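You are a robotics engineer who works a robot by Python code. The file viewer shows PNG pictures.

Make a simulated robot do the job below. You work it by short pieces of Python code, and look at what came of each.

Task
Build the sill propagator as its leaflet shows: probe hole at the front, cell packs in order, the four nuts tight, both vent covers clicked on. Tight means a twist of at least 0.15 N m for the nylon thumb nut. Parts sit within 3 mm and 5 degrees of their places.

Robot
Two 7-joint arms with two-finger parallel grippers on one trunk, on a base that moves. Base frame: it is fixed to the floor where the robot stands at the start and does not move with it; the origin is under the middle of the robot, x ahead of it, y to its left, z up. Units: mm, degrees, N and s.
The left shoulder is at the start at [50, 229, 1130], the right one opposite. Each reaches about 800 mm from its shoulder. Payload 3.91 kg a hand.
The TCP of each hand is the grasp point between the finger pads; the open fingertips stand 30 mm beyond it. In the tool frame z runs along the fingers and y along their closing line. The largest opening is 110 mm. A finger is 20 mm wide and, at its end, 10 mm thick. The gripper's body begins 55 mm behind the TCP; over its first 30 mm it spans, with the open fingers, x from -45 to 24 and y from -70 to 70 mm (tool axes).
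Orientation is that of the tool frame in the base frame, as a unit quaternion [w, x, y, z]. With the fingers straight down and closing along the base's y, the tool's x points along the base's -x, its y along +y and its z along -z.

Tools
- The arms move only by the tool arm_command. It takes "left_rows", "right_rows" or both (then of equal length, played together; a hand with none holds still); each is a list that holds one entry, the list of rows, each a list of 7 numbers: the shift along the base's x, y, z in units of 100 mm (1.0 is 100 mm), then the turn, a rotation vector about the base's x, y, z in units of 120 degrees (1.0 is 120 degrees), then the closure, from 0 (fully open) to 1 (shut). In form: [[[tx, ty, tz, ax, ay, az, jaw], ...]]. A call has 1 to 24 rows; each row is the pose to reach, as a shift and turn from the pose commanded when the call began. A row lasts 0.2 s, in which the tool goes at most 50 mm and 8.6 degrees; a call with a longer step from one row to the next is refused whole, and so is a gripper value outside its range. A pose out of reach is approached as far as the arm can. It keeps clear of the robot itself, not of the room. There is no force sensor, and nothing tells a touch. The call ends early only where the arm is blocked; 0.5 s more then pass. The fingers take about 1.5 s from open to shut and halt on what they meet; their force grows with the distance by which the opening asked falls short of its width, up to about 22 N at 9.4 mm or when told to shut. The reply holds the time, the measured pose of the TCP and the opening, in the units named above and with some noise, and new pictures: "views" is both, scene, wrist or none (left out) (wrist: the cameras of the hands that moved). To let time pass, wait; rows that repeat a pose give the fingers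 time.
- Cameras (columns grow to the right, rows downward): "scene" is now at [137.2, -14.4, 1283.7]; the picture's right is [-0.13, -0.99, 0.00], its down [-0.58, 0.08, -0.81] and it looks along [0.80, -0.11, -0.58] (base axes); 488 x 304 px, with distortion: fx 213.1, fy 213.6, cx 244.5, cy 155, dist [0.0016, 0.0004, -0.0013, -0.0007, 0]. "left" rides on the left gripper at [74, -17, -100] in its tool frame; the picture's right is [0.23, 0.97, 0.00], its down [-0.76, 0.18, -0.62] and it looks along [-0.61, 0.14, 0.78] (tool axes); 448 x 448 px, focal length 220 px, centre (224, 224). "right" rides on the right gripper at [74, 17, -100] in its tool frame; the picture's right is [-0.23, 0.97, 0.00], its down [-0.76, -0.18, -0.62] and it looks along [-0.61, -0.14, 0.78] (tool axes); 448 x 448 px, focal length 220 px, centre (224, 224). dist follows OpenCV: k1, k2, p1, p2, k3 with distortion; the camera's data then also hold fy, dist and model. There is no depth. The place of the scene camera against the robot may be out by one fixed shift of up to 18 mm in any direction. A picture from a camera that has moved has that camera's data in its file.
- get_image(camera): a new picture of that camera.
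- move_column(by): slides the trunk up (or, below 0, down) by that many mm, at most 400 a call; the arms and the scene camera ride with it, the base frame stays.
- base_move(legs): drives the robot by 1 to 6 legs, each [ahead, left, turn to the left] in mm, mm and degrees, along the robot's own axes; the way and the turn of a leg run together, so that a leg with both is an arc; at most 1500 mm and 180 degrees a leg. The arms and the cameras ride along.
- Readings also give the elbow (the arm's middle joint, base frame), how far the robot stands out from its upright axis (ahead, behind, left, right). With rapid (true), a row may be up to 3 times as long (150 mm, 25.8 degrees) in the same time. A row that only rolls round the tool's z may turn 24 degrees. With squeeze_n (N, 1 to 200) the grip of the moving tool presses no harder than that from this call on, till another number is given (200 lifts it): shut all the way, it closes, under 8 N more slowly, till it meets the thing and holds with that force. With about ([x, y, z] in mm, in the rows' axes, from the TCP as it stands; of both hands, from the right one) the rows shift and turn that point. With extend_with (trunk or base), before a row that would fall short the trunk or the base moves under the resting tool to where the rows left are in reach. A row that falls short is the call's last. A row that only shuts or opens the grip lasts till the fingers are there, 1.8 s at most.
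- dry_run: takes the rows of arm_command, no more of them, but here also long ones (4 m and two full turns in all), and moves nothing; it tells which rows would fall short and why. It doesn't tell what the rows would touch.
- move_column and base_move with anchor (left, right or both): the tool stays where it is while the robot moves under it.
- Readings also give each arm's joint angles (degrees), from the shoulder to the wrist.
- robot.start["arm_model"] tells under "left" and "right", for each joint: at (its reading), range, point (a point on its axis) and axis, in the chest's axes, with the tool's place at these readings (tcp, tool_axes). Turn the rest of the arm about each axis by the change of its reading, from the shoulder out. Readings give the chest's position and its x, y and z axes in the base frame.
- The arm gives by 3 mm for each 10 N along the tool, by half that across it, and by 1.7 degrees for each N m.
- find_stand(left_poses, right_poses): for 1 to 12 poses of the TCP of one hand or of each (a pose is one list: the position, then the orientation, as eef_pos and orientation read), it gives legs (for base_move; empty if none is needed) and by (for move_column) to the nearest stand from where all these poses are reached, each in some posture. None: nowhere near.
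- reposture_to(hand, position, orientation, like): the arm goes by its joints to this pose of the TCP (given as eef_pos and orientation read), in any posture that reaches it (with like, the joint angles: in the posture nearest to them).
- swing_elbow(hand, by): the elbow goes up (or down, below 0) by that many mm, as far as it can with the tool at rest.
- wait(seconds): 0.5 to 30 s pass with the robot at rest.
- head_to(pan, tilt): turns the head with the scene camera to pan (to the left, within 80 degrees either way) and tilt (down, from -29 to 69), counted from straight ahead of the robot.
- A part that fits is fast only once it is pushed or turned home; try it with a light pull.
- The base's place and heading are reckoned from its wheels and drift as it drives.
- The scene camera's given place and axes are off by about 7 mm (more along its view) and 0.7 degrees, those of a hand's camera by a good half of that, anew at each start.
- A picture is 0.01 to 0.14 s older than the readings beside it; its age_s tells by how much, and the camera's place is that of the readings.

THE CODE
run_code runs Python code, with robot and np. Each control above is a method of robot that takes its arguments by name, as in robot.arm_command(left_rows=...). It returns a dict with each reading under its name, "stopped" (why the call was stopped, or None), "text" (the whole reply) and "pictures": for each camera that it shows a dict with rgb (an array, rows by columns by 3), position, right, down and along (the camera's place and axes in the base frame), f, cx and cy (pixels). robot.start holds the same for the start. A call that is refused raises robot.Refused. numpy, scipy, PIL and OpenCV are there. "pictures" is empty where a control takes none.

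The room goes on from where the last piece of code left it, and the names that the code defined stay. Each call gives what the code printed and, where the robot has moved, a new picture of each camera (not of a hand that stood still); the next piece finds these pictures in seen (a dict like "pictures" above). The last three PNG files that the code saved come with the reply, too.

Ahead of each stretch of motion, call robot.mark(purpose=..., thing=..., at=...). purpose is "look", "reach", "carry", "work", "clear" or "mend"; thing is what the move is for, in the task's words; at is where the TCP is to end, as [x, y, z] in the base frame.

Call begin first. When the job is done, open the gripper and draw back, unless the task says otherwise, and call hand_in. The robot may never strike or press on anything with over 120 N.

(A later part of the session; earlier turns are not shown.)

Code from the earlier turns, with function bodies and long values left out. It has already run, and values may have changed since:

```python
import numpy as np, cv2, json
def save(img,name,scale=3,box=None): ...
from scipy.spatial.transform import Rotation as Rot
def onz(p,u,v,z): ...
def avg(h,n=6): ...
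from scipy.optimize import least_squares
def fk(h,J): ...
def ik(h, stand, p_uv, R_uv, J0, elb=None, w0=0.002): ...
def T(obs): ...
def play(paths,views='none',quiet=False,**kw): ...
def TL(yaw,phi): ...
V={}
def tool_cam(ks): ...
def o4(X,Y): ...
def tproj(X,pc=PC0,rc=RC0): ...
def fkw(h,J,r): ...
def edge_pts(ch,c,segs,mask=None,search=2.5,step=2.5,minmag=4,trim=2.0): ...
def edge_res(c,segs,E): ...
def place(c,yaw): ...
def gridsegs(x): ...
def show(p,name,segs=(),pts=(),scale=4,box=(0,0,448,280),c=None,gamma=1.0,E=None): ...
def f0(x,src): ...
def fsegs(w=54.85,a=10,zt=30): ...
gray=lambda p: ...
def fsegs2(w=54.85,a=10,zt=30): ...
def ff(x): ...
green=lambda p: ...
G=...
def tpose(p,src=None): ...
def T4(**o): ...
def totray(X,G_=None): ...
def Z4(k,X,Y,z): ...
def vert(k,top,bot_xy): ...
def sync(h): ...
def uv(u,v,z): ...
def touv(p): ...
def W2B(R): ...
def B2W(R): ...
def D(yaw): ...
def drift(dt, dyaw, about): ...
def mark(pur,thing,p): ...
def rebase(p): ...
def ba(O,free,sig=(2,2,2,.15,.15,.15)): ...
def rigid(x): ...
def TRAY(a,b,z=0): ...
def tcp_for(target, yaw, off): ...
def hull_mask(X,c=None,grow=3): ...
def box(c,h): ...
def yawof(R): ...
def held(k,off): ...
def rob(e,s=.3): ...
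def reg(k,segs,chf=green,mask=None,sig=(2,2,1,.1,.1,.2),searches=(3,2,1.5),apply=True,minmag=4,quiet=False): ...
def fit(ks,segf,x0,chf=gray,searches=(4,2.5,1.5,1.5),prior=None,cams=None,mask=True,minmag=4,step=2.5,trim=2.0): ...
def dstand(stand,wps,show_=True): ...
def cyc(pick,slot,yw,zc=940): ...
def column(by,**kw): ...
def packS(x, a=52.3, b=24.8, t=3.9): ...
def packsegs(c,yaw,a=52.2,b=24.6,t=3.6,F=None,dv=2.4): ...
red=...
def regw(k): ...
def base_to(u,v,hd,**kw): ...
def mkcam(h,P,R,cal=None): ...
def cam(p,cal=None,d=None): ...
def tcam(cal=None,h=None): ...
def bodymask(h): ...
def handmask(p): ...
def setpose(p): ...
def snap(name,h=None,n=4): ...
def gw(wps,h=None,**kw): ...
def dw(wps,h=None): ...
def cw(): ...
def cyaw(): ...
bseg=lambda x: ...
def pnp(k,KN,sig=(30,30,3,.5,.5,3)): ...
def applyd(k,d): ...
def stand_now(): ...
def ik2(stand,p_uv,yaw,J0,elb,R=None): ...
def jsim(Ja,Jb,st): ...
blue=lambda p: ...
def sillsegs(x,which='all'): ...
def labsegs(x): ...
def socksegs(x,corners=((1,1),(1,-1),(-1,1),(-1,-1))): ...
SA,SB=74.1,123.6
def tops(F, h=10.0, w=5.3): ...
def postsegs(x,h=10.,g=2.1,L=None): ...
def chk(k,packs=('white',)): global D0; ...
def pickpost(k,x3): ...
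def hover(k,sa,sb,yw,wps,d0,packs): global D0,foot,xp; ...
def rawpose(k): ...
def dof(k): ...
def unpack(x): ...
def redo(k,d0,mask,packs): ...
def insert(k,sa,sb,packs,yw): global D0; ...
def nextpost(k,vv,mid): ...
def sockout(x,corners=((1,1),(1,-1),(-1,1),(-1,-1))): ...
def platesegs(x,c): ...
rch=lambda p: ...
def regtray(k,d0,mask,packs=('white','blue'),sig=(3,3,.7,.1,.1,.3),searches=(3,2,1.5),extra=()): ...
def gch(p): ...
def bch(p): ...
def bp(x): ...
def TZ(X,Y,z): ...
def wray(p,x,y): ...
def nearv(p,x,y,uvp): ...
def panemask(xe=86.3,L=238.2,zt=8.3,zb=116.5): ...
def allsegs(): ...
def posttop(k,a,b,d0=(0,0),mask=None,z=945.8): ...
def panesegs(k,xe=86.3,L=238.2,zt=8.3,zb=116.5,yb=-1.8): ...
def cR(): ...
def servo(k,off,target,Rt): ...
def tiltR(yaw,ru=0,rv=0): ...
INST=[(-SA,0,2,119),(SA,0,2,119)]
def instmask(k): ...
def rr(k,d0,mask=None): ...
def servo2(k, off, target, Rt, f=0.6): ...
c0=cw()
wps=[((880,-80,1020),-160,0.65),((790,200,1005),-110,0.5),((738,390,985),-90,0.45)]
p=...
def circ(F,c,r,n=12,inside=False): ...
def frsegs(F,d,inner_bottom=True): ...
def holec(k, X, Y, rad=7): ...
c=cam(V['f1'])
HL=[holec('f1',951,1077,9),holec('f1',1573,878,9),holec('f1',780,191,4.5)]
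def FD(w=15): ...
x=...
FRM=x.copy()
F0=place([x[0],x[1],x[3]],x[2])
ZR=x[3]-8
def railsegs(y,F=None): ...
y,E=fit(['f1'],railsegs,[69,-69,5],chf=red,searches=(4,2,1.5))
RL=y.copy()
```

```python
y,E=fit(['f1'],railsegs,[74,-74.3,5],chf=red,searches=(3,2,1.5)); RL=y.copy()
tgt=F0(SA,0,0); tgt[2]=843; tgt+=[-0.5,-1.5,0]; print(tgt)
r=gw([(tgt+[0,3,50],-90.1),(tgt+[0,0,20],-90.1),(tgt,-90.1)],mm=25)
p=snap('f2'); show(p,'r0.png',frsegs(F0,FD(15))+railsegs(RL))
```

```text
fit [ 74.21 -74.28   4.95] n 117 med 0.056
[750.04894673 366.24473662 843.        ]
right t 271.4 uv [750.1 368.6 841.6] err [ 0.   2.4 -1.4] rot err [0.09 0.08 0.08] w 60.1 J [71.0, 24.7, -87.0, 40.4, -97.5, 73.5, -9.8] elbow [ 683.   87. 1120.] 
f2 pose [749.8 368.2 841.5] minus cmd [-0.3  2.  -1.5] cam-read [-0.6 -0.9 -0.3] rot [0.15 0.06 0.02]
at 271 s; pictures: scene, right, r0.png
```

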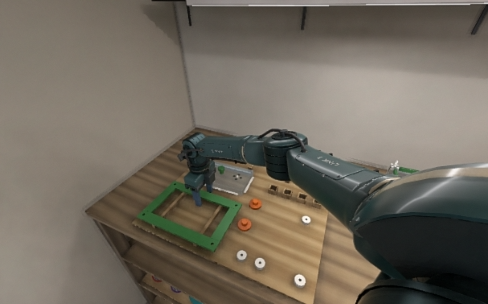

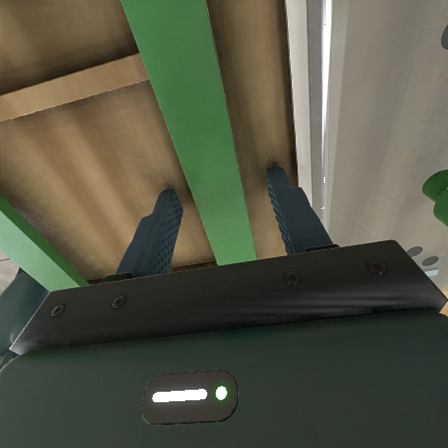

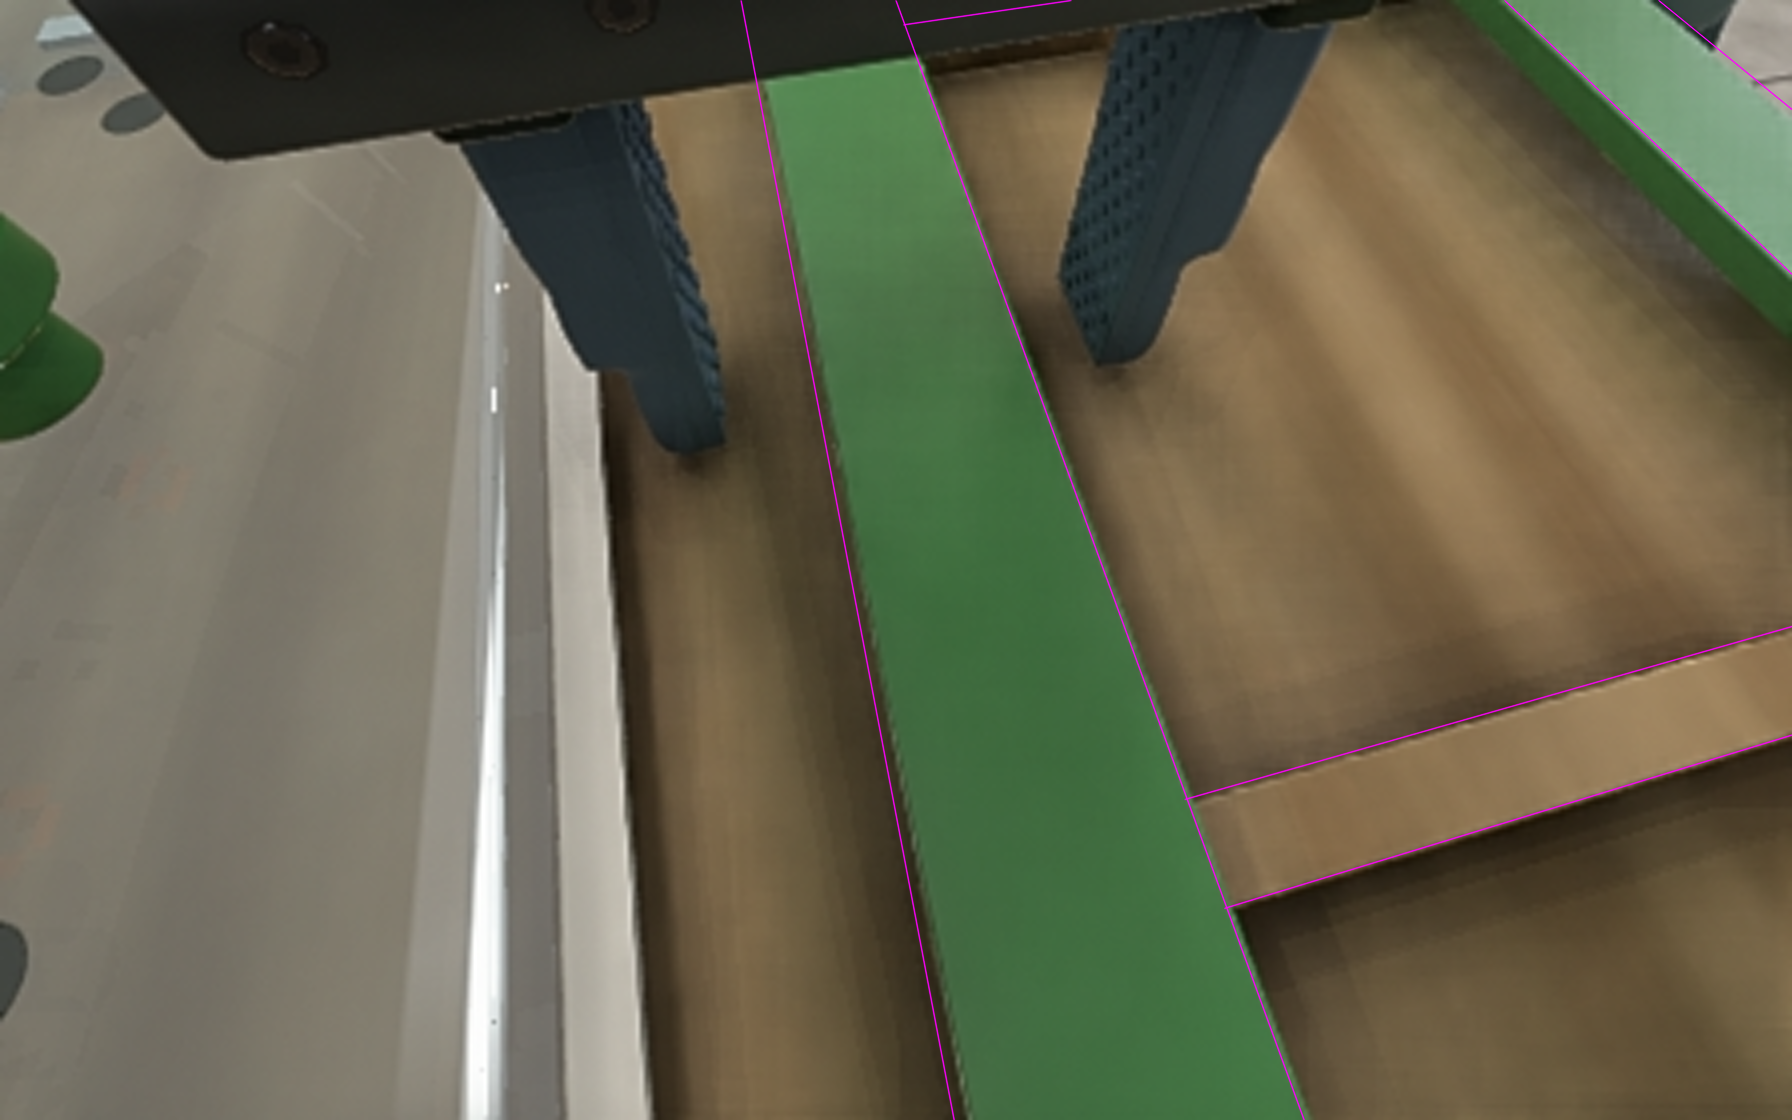

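```python
r=gw([(cw(),cR(),1.0)],ease=False)
p=snap('f3')
mark('carry','frame',TRAY(SA,0,970))
r=gw([(cw()+[0,0,30],cR())],mm=10)
p=snap('f4'); show(V['f3'],'r1.png',frsegs(F0,FD(15))+railsegs(RL)); show(p,'r0.png')
```

```text
right t 272.4 uv [750.  368.6 841.6] err [-0.1  2.4 -1.4] rot err [ 0.16 -0.01  0.16] w 29.9 J [71.0, 24.7, -87.0, 40.5, -97.5, 73.5, -9.8] elbow [ 683.   87. 1120.] 
f3 pose [749.7 368.2 841.4] minus cmd [-0.4  2.  -1.6] cam-read [-0.6 -0.8 -0.4] rot [0.16 0.06 0.04]
right t 273.7 uv [750.4 368.9 873.9] err [0.4 2.6 0.9] rot err [ 0.23 -0.26  0.08] w 29.9 J [73.8, 27.5, -86.9, 46.1, -97.6, 76.6, -7.0] elbow [ 694.   80. 1133.] 
f4 pose [750.2 368.1 873.4] minus cmd [0.1 1.8 0.4] cam-read [-0.5 -1.6 -0.9] rot [ 0.19 -0.23  0.1 ]
at 274 s; pictures: scene, right, r1.png, r0.png
```

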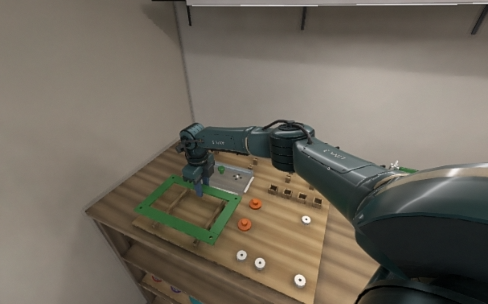

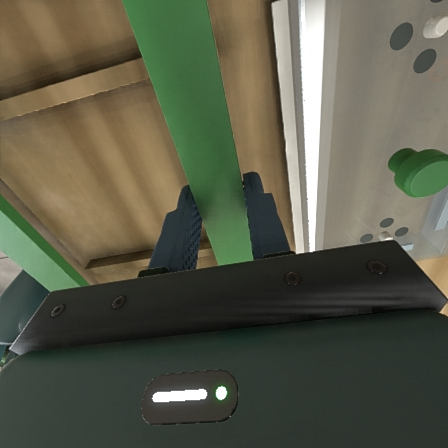

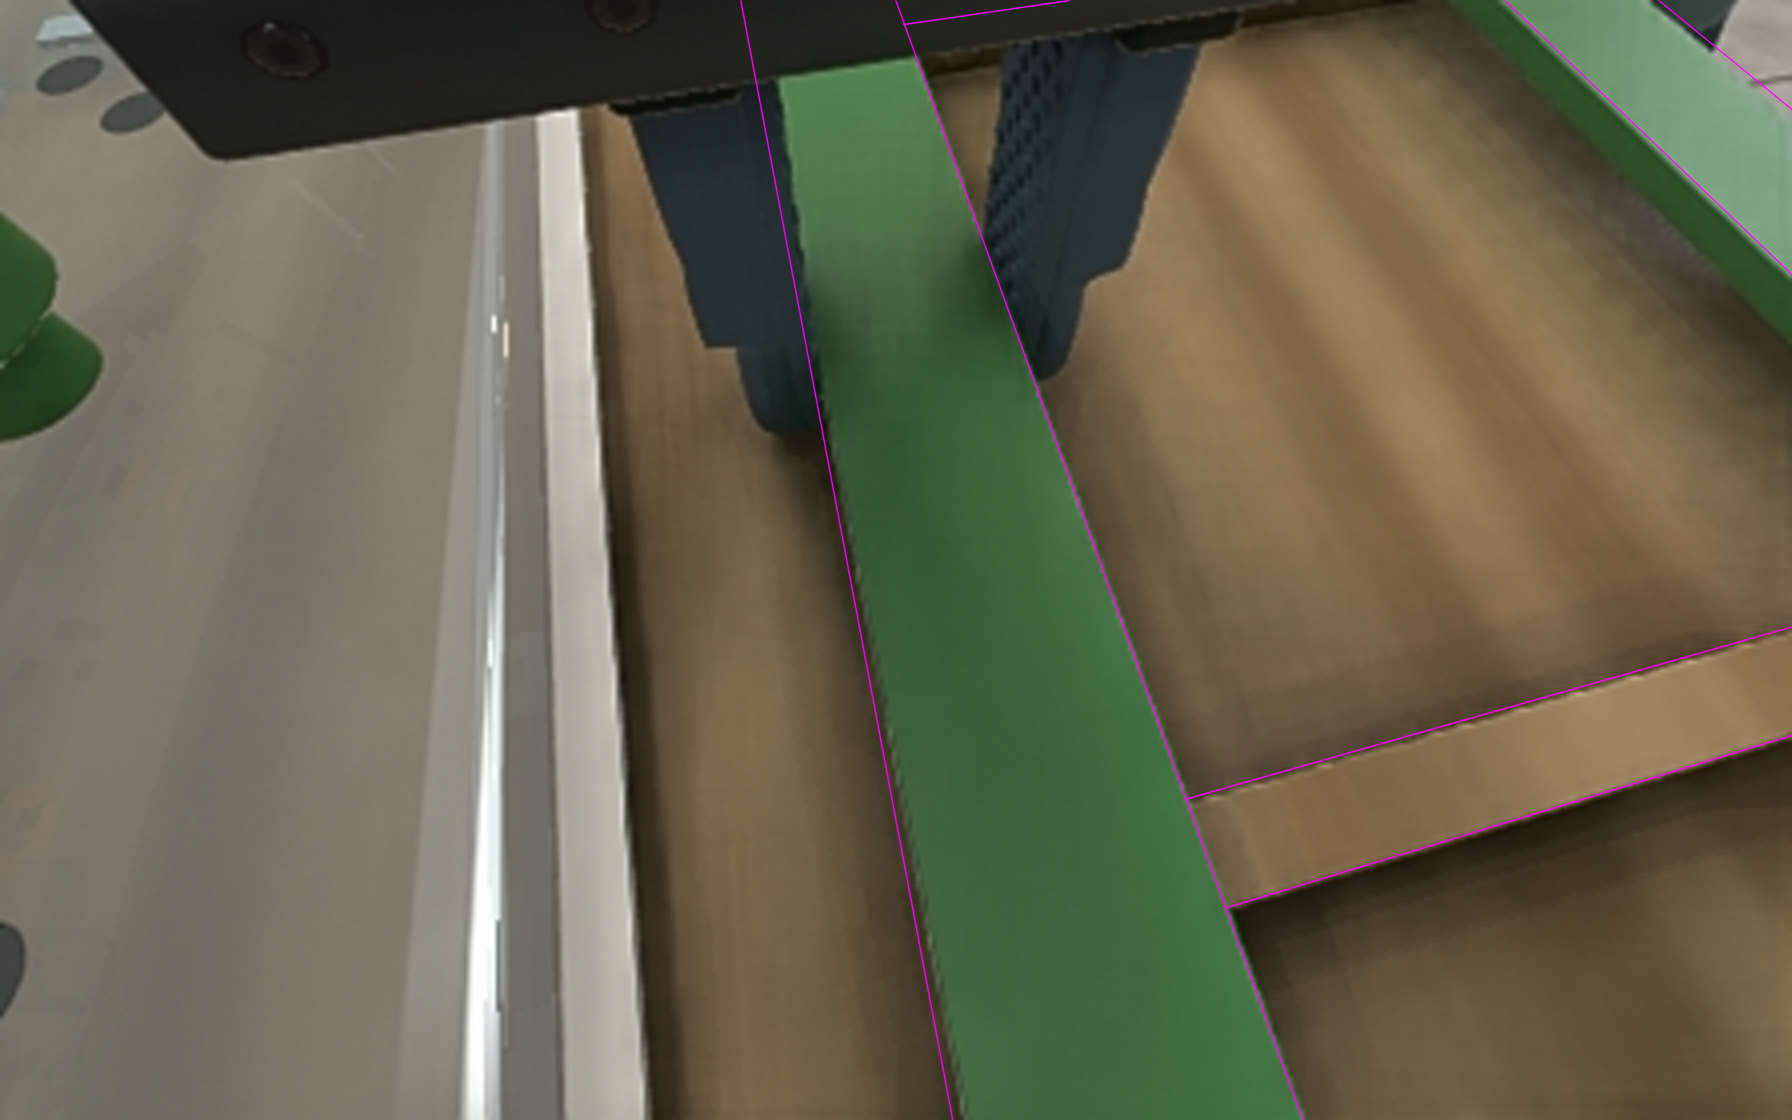

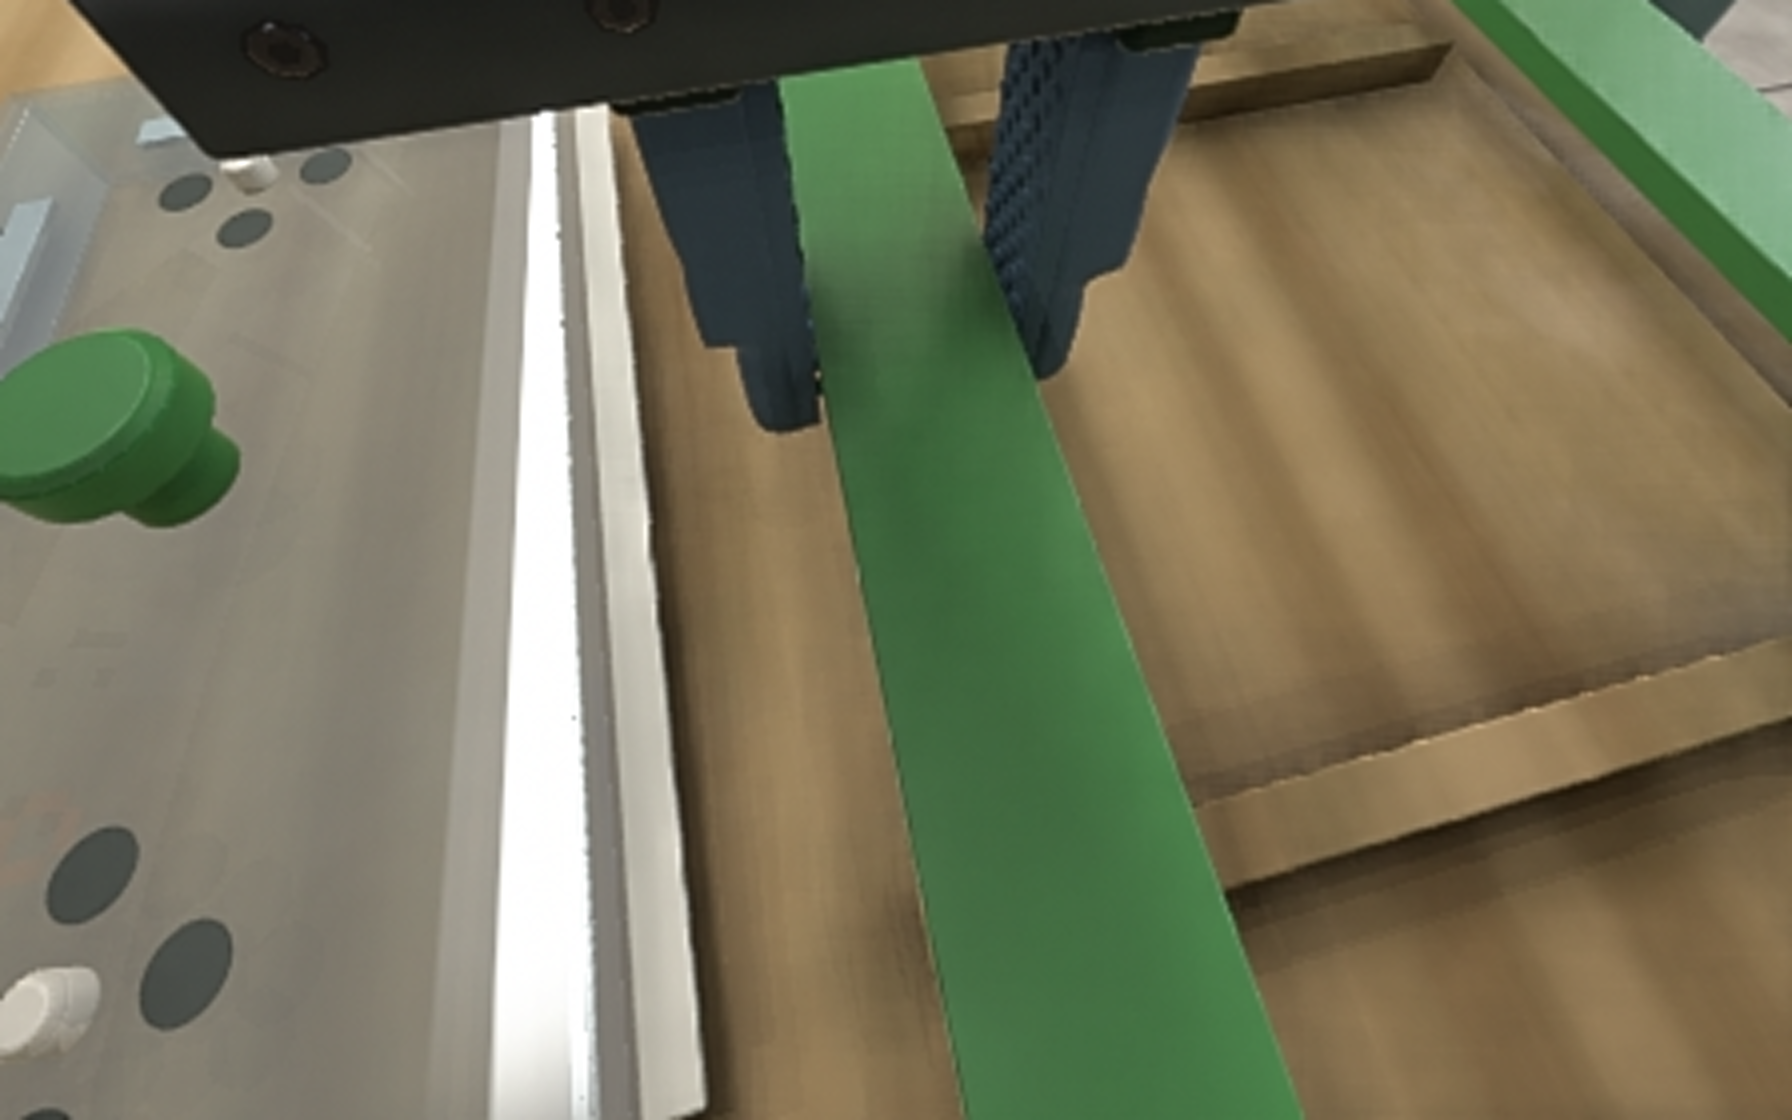

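```python
M0=Rot.from_matrix(np.array([[0,1,0],[1,0,0],[0,0,-1.]]))
def FT(x):  # frame -> tool ; x = (x0,y0,z0 of the back bar's middle on top, rx, ry, rz)
    R=Rot.from_rotvec(np.radians(x[3:6]))*M0; c=np.array(x[:3])
    return lambda a,b,z: c+R.apply([a-SA,b,z])
def frT(x,w):
    F=FT(x); return [(F(SA+w,-20,0),F(SA+w,100,0),F(SA,0,0)),(F(SA-w,-70,0),F(SA-w,100,0),F(SA,0,0)),(F(-SA+w,-100,0),F(-SA+w,0,0),F(-SA,0,0)),(F(-SA-w,-100,0),F(-SA-w,-20,0),F(-SA,0,0))]
def frT2(x,w):
    F=FT(x); return [(F(-SA+w,-100,0),F(-SA+w,0,0),F(-SA,0,0))]
def hm2(p):
    return handmask(p)&~(np.mgrid[0:448,0:448][0]<-1)
def fitframe(k,x0):
    x=np.array(x0,float); tc=tcam(); m=handmask(V[k]).copy(); m[:262,:60]=False
    for sr in(3,2,1.5):
        sg=frT(x,x[6]); E1=edge_pts(gch(V[k]),tc,sg[:2]+sg[3:],m,search=sr,minmag=3); E2=edge_pts(gray(V[k]),tc,sg[2:3],m,search=sr)
        def f(x):
            sg=frT(x,x[6]); return np.r_[rob(edge_res(tc,sg[:2]+sg[3:],E1),.4),rob(edge_res(tc,sg[2:3],E2),.4),(x-x0)/np.array([.01,2,.7,1,.1,1,.3])*.5*3]
        s=least_squares(f,x); x=s.x
    print(k,x.round(2),len(E1),len(E2),np.median(np.abs(s.fun[:-7])).round(2)); return x
d=reg('f3',railsegs(RL),chf=red,sig=(.01,2,.5,.05,.05,.3))
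p=V['f3']; cT=p['Rw'].inv().apply(F0(SA,0,0)-p['P']); print('bar middle in tool',cT.round(2),np.degrees((p['Rw'].inv()*Rot.from_euler('z',FRM[2],degrees=True)*M0.inv()).as_rotvec()).round(2))
x3=fitframe('f3',[cT[0],0,cT[2],0,-0.1,0,14.9]); x4=fitframe('f4',[cT[0],0,cT[2],0,-0.1,0,14.9])
show(V['f4'],'r0.png',frT(x4,x4[6]),c=tcam())
```

```text
reg f3 [-0.   -0.32  1.56  0.02  0.01 -0.  ] n 118 med 0.18 -> pose [749.7 367.9 843. ] minus cmd [-0.4  1.6 -0. ]
bar middle in tool [-0.18  0.89 12.89] [-0.08 -0.19  0.07]
f3 [-0.18 -0.03 13.   -0.04 -0.1   0.07 14.79] 157 18 0.05
f4 [-0.18 -0.06 12.99 -0.07 -0.1   0.1  14.76] 157 18 0.08
at 274 s; pictures: r0.png
```

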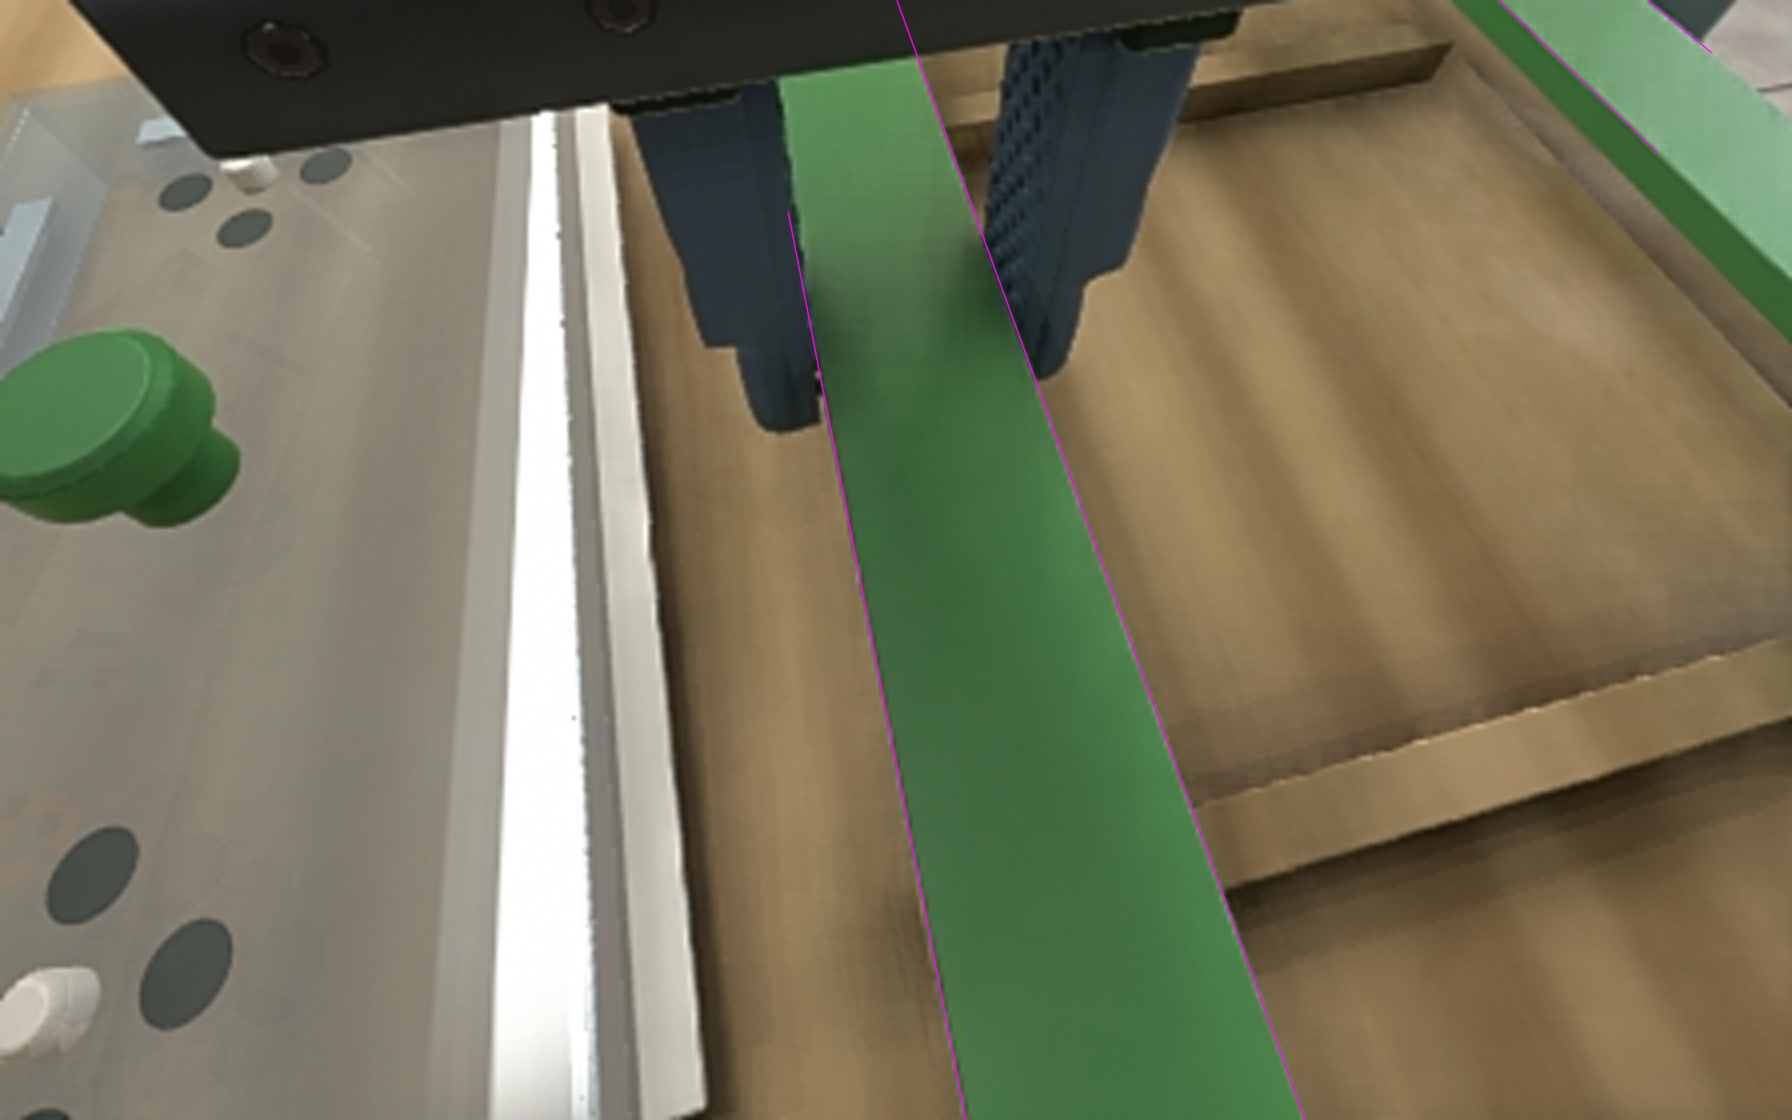

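```python
XF=x4.copy(); FF=FT(XF)
r=gw([((765,345,950),-90),((850,200,1025),-90),((910,110,1030),-90)],mm=35)
r=base_to(231,-203,63.8)
print(cw(),cyaw())
tg=TRAY(SA,0,1012); print(tg)
wps=[((985,-170,1028),-89.6),(tg,-90+G[3]+0.3)]
if dw(wps):
    r=gw(wps,mm=35)
    p=snap('f5'); show(p,'r0.png',allsegs())
```

```text
right t 276.8 uv [ 910.4  111.8 1030.4] err [0.4 1.8 0.4] rot err [-0.02 -0.32  0.06] w 29.9 J [86.1, 76.0, -83.0, 77.9, -91.7, 92.7, -24.4] elbow [ 768. -154. 1205.] 
[[-135.86816284721732, -65.09117552594245, 0]]
base uv [ 232.5 -201.3    0. ] hd 63.99728100960329 None
[ 908.06134489  -36.46525203 1031.        ] -89.93523445964917
[1002.34704686 -315.65335913 1012.        ]
every row is in reach
right t 281.0 uv [1003.9 -315.5 1011.3] err [ 1.5  0.2 -0.7] rot err [ 0.01  0.16 -0.01] w 29.9 J [81.5, 100.0, -85.9, 60.8, -86.6, 87.1, -66.2] elbow [ 725. -422. 1215.] 
f5 pose [1003.5 -316.3 1010.9] minus cmd [ 1.2 -0.7 -1.1] cam-read [-0.7 -1.8 -0.7] rot [-0.03  0.18 -0.22]
at 281 s; pictures: scene, right, left, r0.png
```

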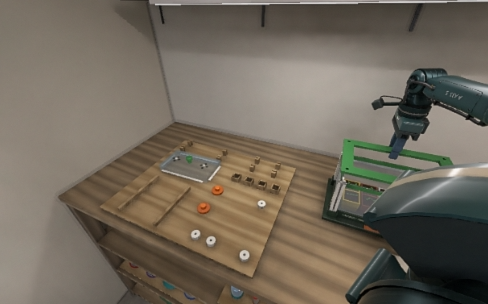

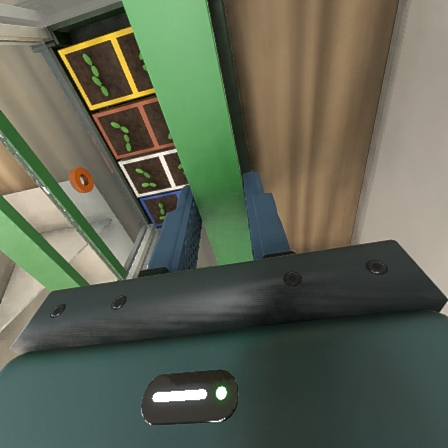

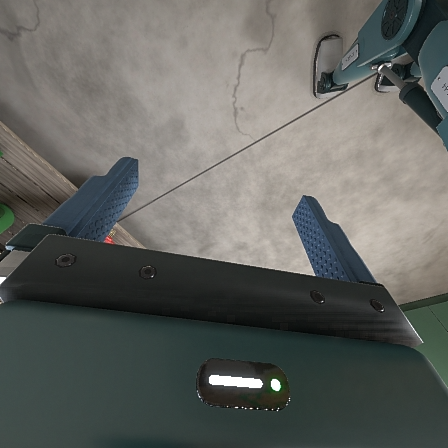

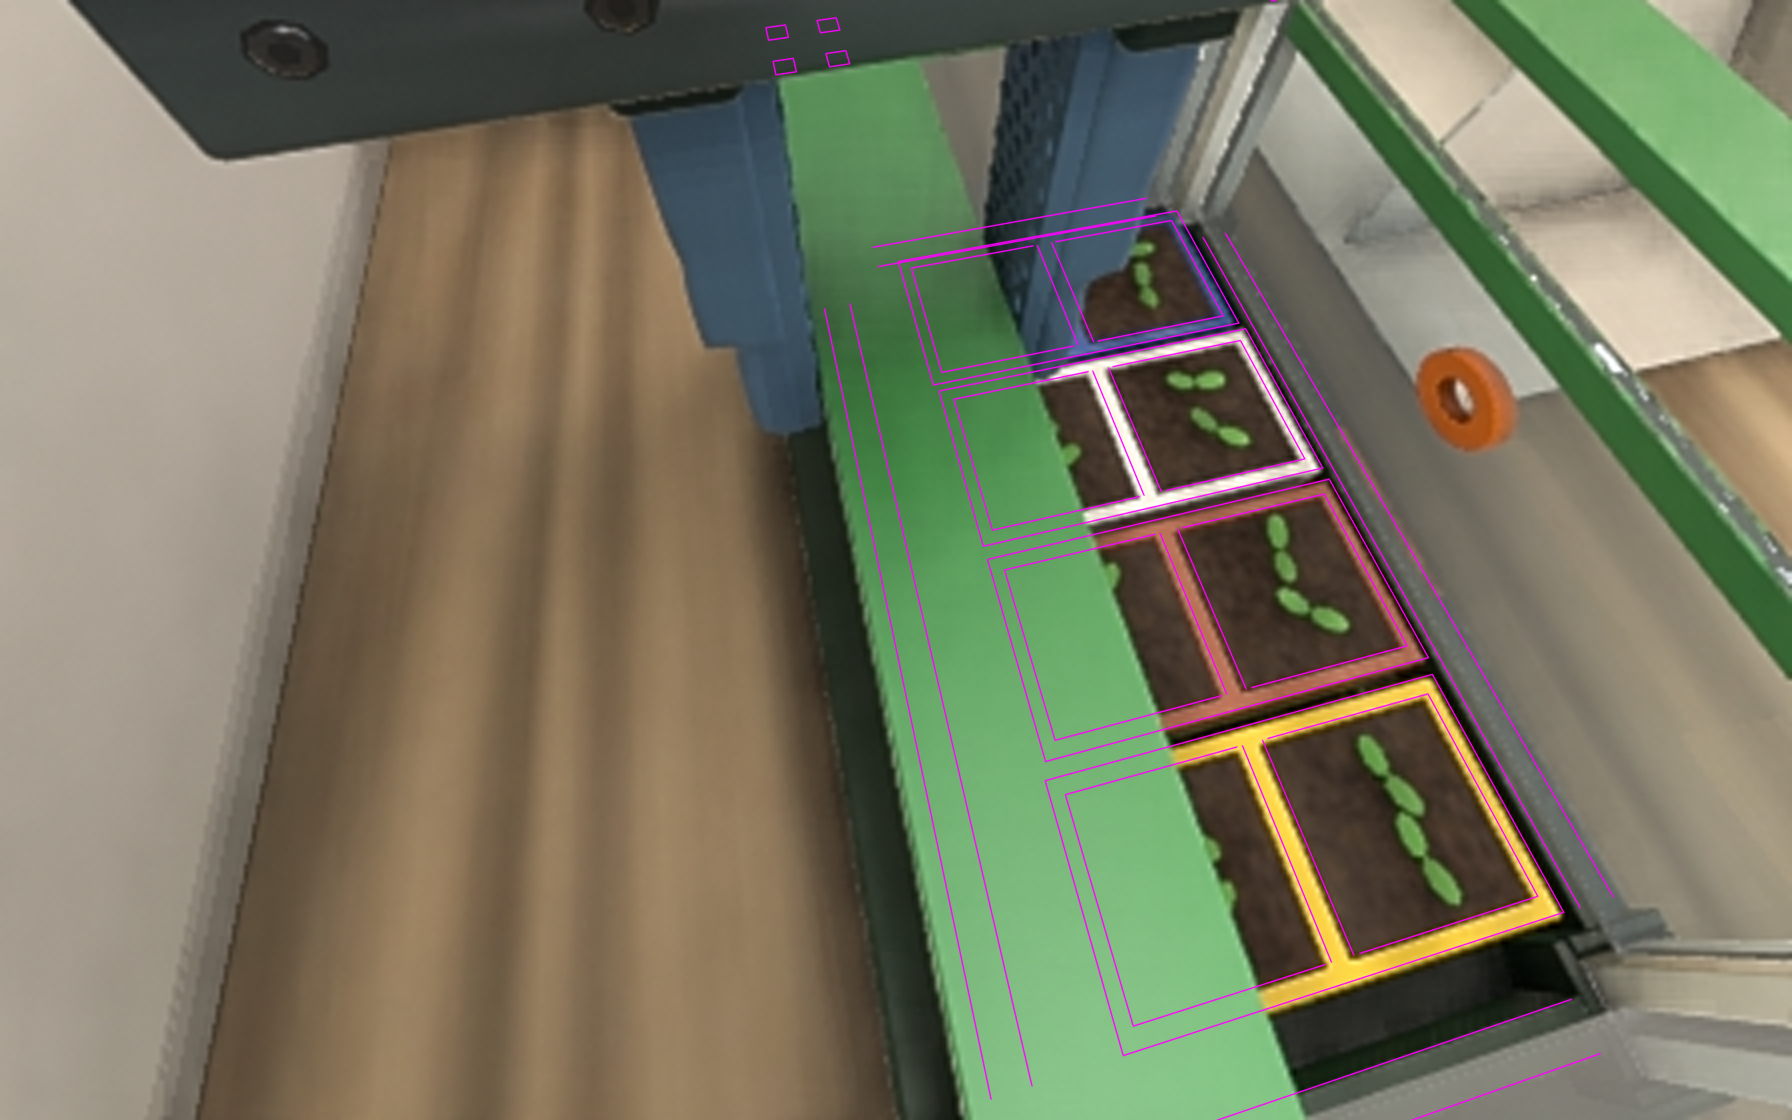

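```python
mfr=hull_mask(np.array([FF(SA+i*15,j,z) for i in(1,-1) for j in(-70,120) for z in(0,-7)]),tcam(),3)|hull_mask(np.array([FF(-SA+i*15,j,z) for i in(1,-1) for j in(-130,60) for z in(0,-7)]),tcam(),3)
def holes(k): 
    for a,b in((-1,1),(1,1),(1,-1),(-1,-1)):
        h=totray(held(k,FF(a*SA,b*SB,-7))); print((a,b),(h-[a*SA,b*SB,0]).round(1),end='  ')
    print()
xx=fitframe('f5',XF)
dd=rr('f5',[-0.5,0,0],mfr); holes('f5')
show(V['f5'],'r0.png',allsegs())
```

```text
f5 [-0.18 -0.12 12.91 -0.17 -0.09  0.08 14.81] 149 18 0.06
regtray [-1.63 -1.2   0.16  0.13 -0.08 -0.16] [186, 150, 114, 32, 96, 66] med 0.12 pose [1001.9 -317.5 1011.1] minus cmd [-0.5 -1.9 -0.9] yaw -89.33 tilt [-0.1  0.1]
(-1, 1) [ -0.2  -1.6 991.2]  (1, 1) [ -0.2  -2.  991.1]  (1, -1) [ -1.   -2.  991.1]  (-1, -1) [ -1.   -1.6 991.2]
at 281 s; pictures: r0.png
```

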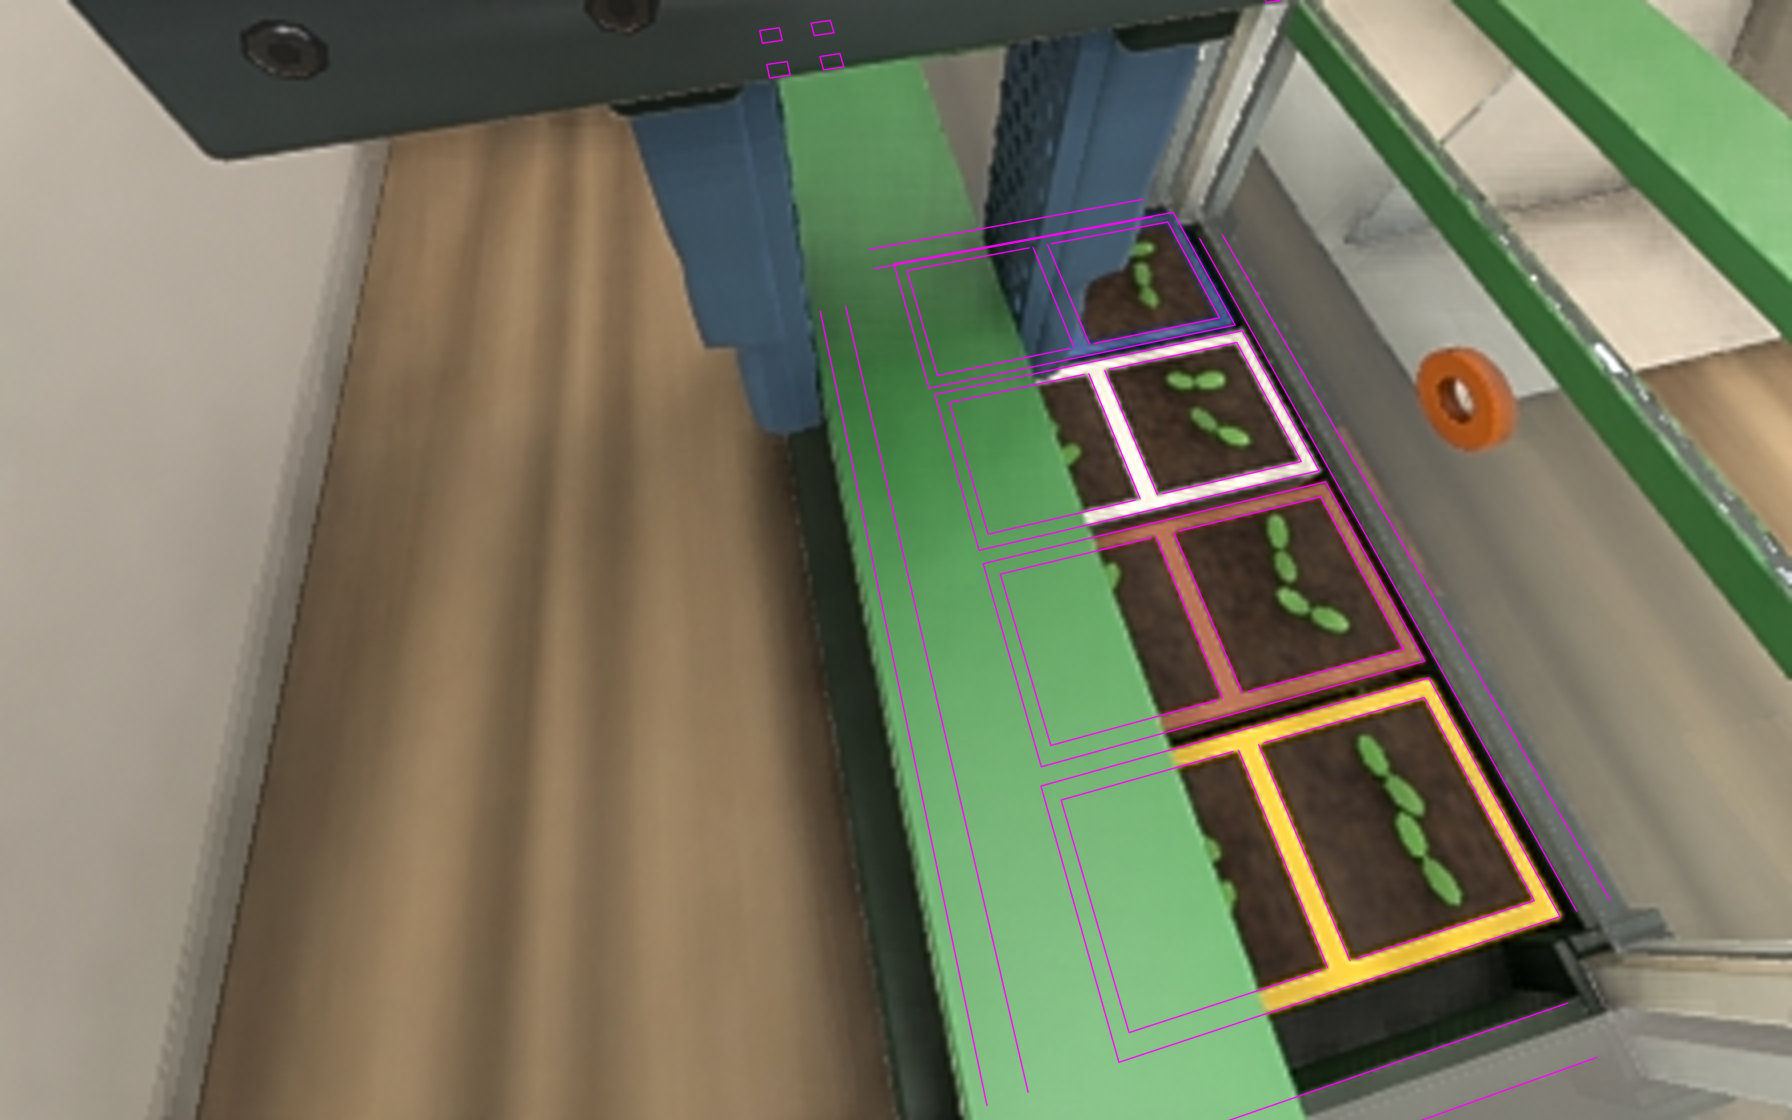

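```python
OFFF=FF(0,0,-7)
Rfr=Rot.from_rotvec(np.radians(XF[3:6]))*M0      # frame axes in tool
Rt=Rot.from_euler('z',G[3],degrees=True)*Rfr.inv()
P,R=servo2('f5',OFFF,TRAY(0,-0.15,972),Rt,f=0.3); print(P-cw())
r=gw([(P,R)],mm=6,hold=2)
p=snap('f6'); dd=rr('f6',dd,mfr); holes('f6')
```

```text
[  0.88981567   1.69257711 -19.11782053]
right t 282.5 uv [1005.1 -314.3  992.7] err [ 1.9 -0.3 -0.2] rot err [ 0.01  0.19 -0.35] w 29.9 J [80.0, 99.1, -88.7, 59.8, -84.3, 83.5, -66.6] elbow [ 725. -420. 1214.] 
f6 pose [1005.4 -314.6  992.2] minus cmd [ 2.2 -0.6 -0.7] cam-read [ 0.5 -0.6 -1. ] rot [ 0.02  0.15 -0.43]
regtray [-1.77 -1.25  0.53  0.09 -0.06 -0.16] [216, 169, 119, 26, 108, 66] med 0.11 pose [1003.6 -315.9  992.7] minus cmd [ 0.4 -1.9 -0.1] yaw -89.36 tilt [-0.06  0.11]
(-1, 1) [  1.6   0.2 972.7]  (1, 1) [  1.6  -0.4 972.8]  (1, -1) [  0.8  -0.4 972.7]  (-1, -1) [  0.8   0.2 972.7]
at 283 s; pictures: scene, right
```

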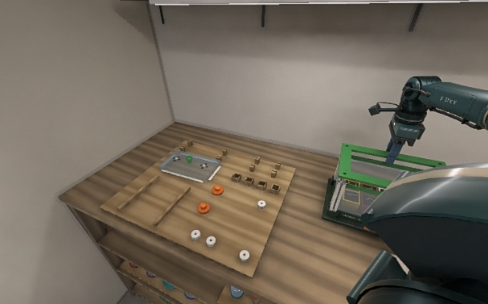

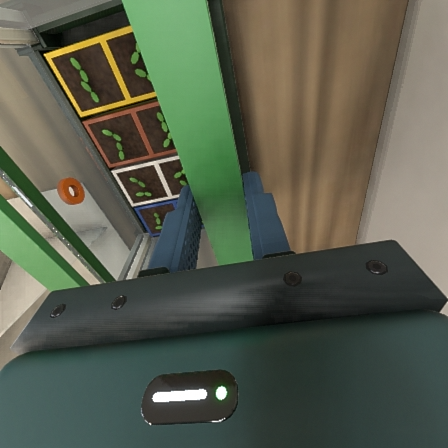

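```python
P,R=servo('f6',OFFF,TRAY(0,-0.15,970.5),Rt); print(P-cw())
r=gw([(P,R)],mm=2,hold=1)
p=snap('f7'); dd=rr('f7',dd,mfr); holes('f7')
er=np.array([totray(held('f7',FF(a*SA,b*SB,-7)))[:2]-[a*SA,b*SB] for a in(1,-1) for b in(1,-1)])
if np.linalg.norm(er,axis=1).max()<0.95:
    m=er.mean(0)*0.7; c0=cw()
    r=gw([(c0+[-m[0],-m[1],-2],cR()),(c0+[-m[0],-m[1],-11],cR())],mm=2.5)
    p=snap('f8'); dd=rr('f8',dd,mfr); holes('f8'); xx=fitframe('f8',XF)
    s=avg('scene',6); save(s,'s0.png',8,(310,110,470,220))
```

```text
[-1.20070758  0.2058404  -2.24367982]
right t 283.4 uv [1004.5 -313.4  990.6] err [ 2.5  0.4 -0. ] rot err [ 0.01 -0.14  0.09] w 29.9 J [79.8, 99.6, -89.0, 60.8, -84.2, 82.9, -66.6] elbow [ 726. -418. 1215.] 
f7 pose [1004.3 -313.8  991. ] minus cmd [ 2.3 -0.   0.3] cam-read [-0.4 -0.8  0.7] rot [-0.02 -0.03 -0.05]
regtray [-2.16 -1.89 -0.12  0.1  -0.1  -0.22] [215, 171, 119, 27, 113, 66] med 0.11 pose [1002.1 -315.7  990.8] minus cmd [ 0.1 -1.9  0.2] yaw -88.83 tilt [0.16 0.07]
(-1, 1) [ -0.9  -1.  970.2]  (1, 1) [ -0.9  -0.2 970.8]  (1, -1) [  0.5  -0.2 970.9]  (-1, -1) [  0.5  -1.  970.3]
at 283 s; pictures: scene
```

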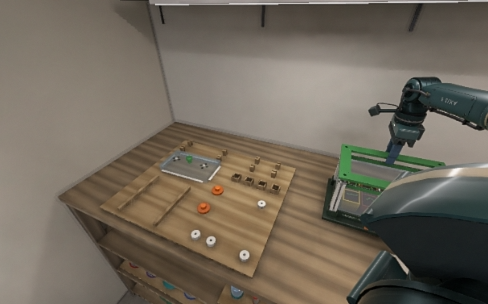

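```python
R=Rot.from_euler('z',-0.25,degrees=True)*cR()
r=gw([(cw()+[0.1,0.3,-0.7],R)],mm=2,hold=1)
p=snap('f7'); dd=rr('f7',dd,mfr); holes('f7')
er=np.array([totray(held('f7',FF(a*SA,b*SB,-7)))[:2]-[a*SA,b*SB] for a in(1,-1) for b in(1,-1)])
if np.linalg.norm(er,axis=1).max()<1.25:
    m=er.mean(0)*0.7; c0=cw()
    r=gw([(c0+[-m[0],-m[1],-2],cR()),(c0+[-m[0],-m[1],-11],cR())],mm=2.5)
    p=snap('f8'); dd=rr('f8',dd,mfr); holes('f8'); xx=fitframe('f8',XF)
    s=avg('scene',6); save(s,'s0.png',8,(310,110,470,220))
```

```text
right t 283.9 uv [1003.4 -313.7  990.1] err [ 1.3 -0.2  0.2] rot err [ 0.01 -0.14  0.34] w 29.9 J [79.8, 99.5, -89.1, 60.6, -84.1, 82.8, -66.7] elbow [ 726. -418. 1215.] 
f7 pose [1003.6 -314.6  989.9] minus cmd [ 1.5 -1.2 -0.1] cam-read [ 0.3 -1.8 -0.5] rot [-0.02 -0.01  0.18]
regtray [-1.16 -1.27  0.26  0.16 -0.12 -0.22] [217, 174, 118, 27, 136, 66] med 0.11 pose [1002.5 -315.9  990.1] minus cmd [ 0.3 -2.4  0.2] yaw -88.86 tilt [0.15 0.13]
(-1, 1) [ -0.5  -1.1 969.6]  (1, 1) [ -0.5  -0.4 970.2]  (1, -1) [  0.7  -0.4 970.1]  (-1, -1) [  0.7  -1.1 969.5]
at 284 s; pictures: scene
```

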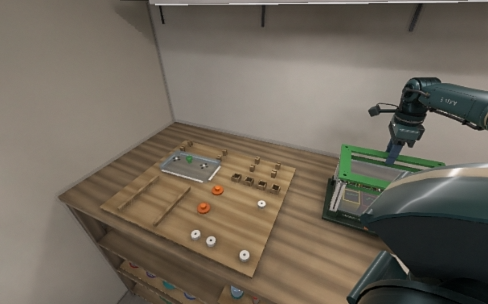

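```python
c0=cw()
r=gw([(c0+[0,0.8,-1],cR()),(c0+[0,0.7,-10.5],cR())],mm=2.5)
p=snap('f8'); dd=rr('f8',dd,mfr); holes('f8'); xx=fitframe('f8',XF)
s=avg('scene',6); save(s,'s0.png',8,(310,110,470,220))
```

```text
right t 285.4 uv [1003.8 -314.1  978.9] err [ 1.7 -1.3 -0.5] rot err [-0.07 -0.05  0.34] w 29.9 J [78.9, 99.1, -90.6, 60.5, -82.8, 80.7, -66.7] elbow [ 724. -417. 1215.] 
f8 pose [1004.1 -313.5  978.6] minus cmd [ 2.  -0.8 -0.8] cam-read [ 0.7  1.1 -0.5] rot [-0.14 -0.1   0.25]
regtray [-2.02 -0.88  1.15  0.17 -0.07 -0.27] [233, 184, 118, 24, 79, 66] med 0.1 pose [1002.1 -314.4  979.8] minus cmd [-0.  -1.6  0.3] yaw -88.84 tilt [0.19 0.01]
(-1, 1) [ -0.9   0.3 958.9]  (1, 1) [ -0.9   1.1 959.6]  (1, -1) [  0.5   1.1 960. ]  (-1, -1) [  0.5   0.3 959.3]  
f8 [-0.18 -0.07 12.94 -0.16 -0.09  0.05 14.8 ] 147 18 0.06
at 285 s; pictures: scene, right, s0.png
```

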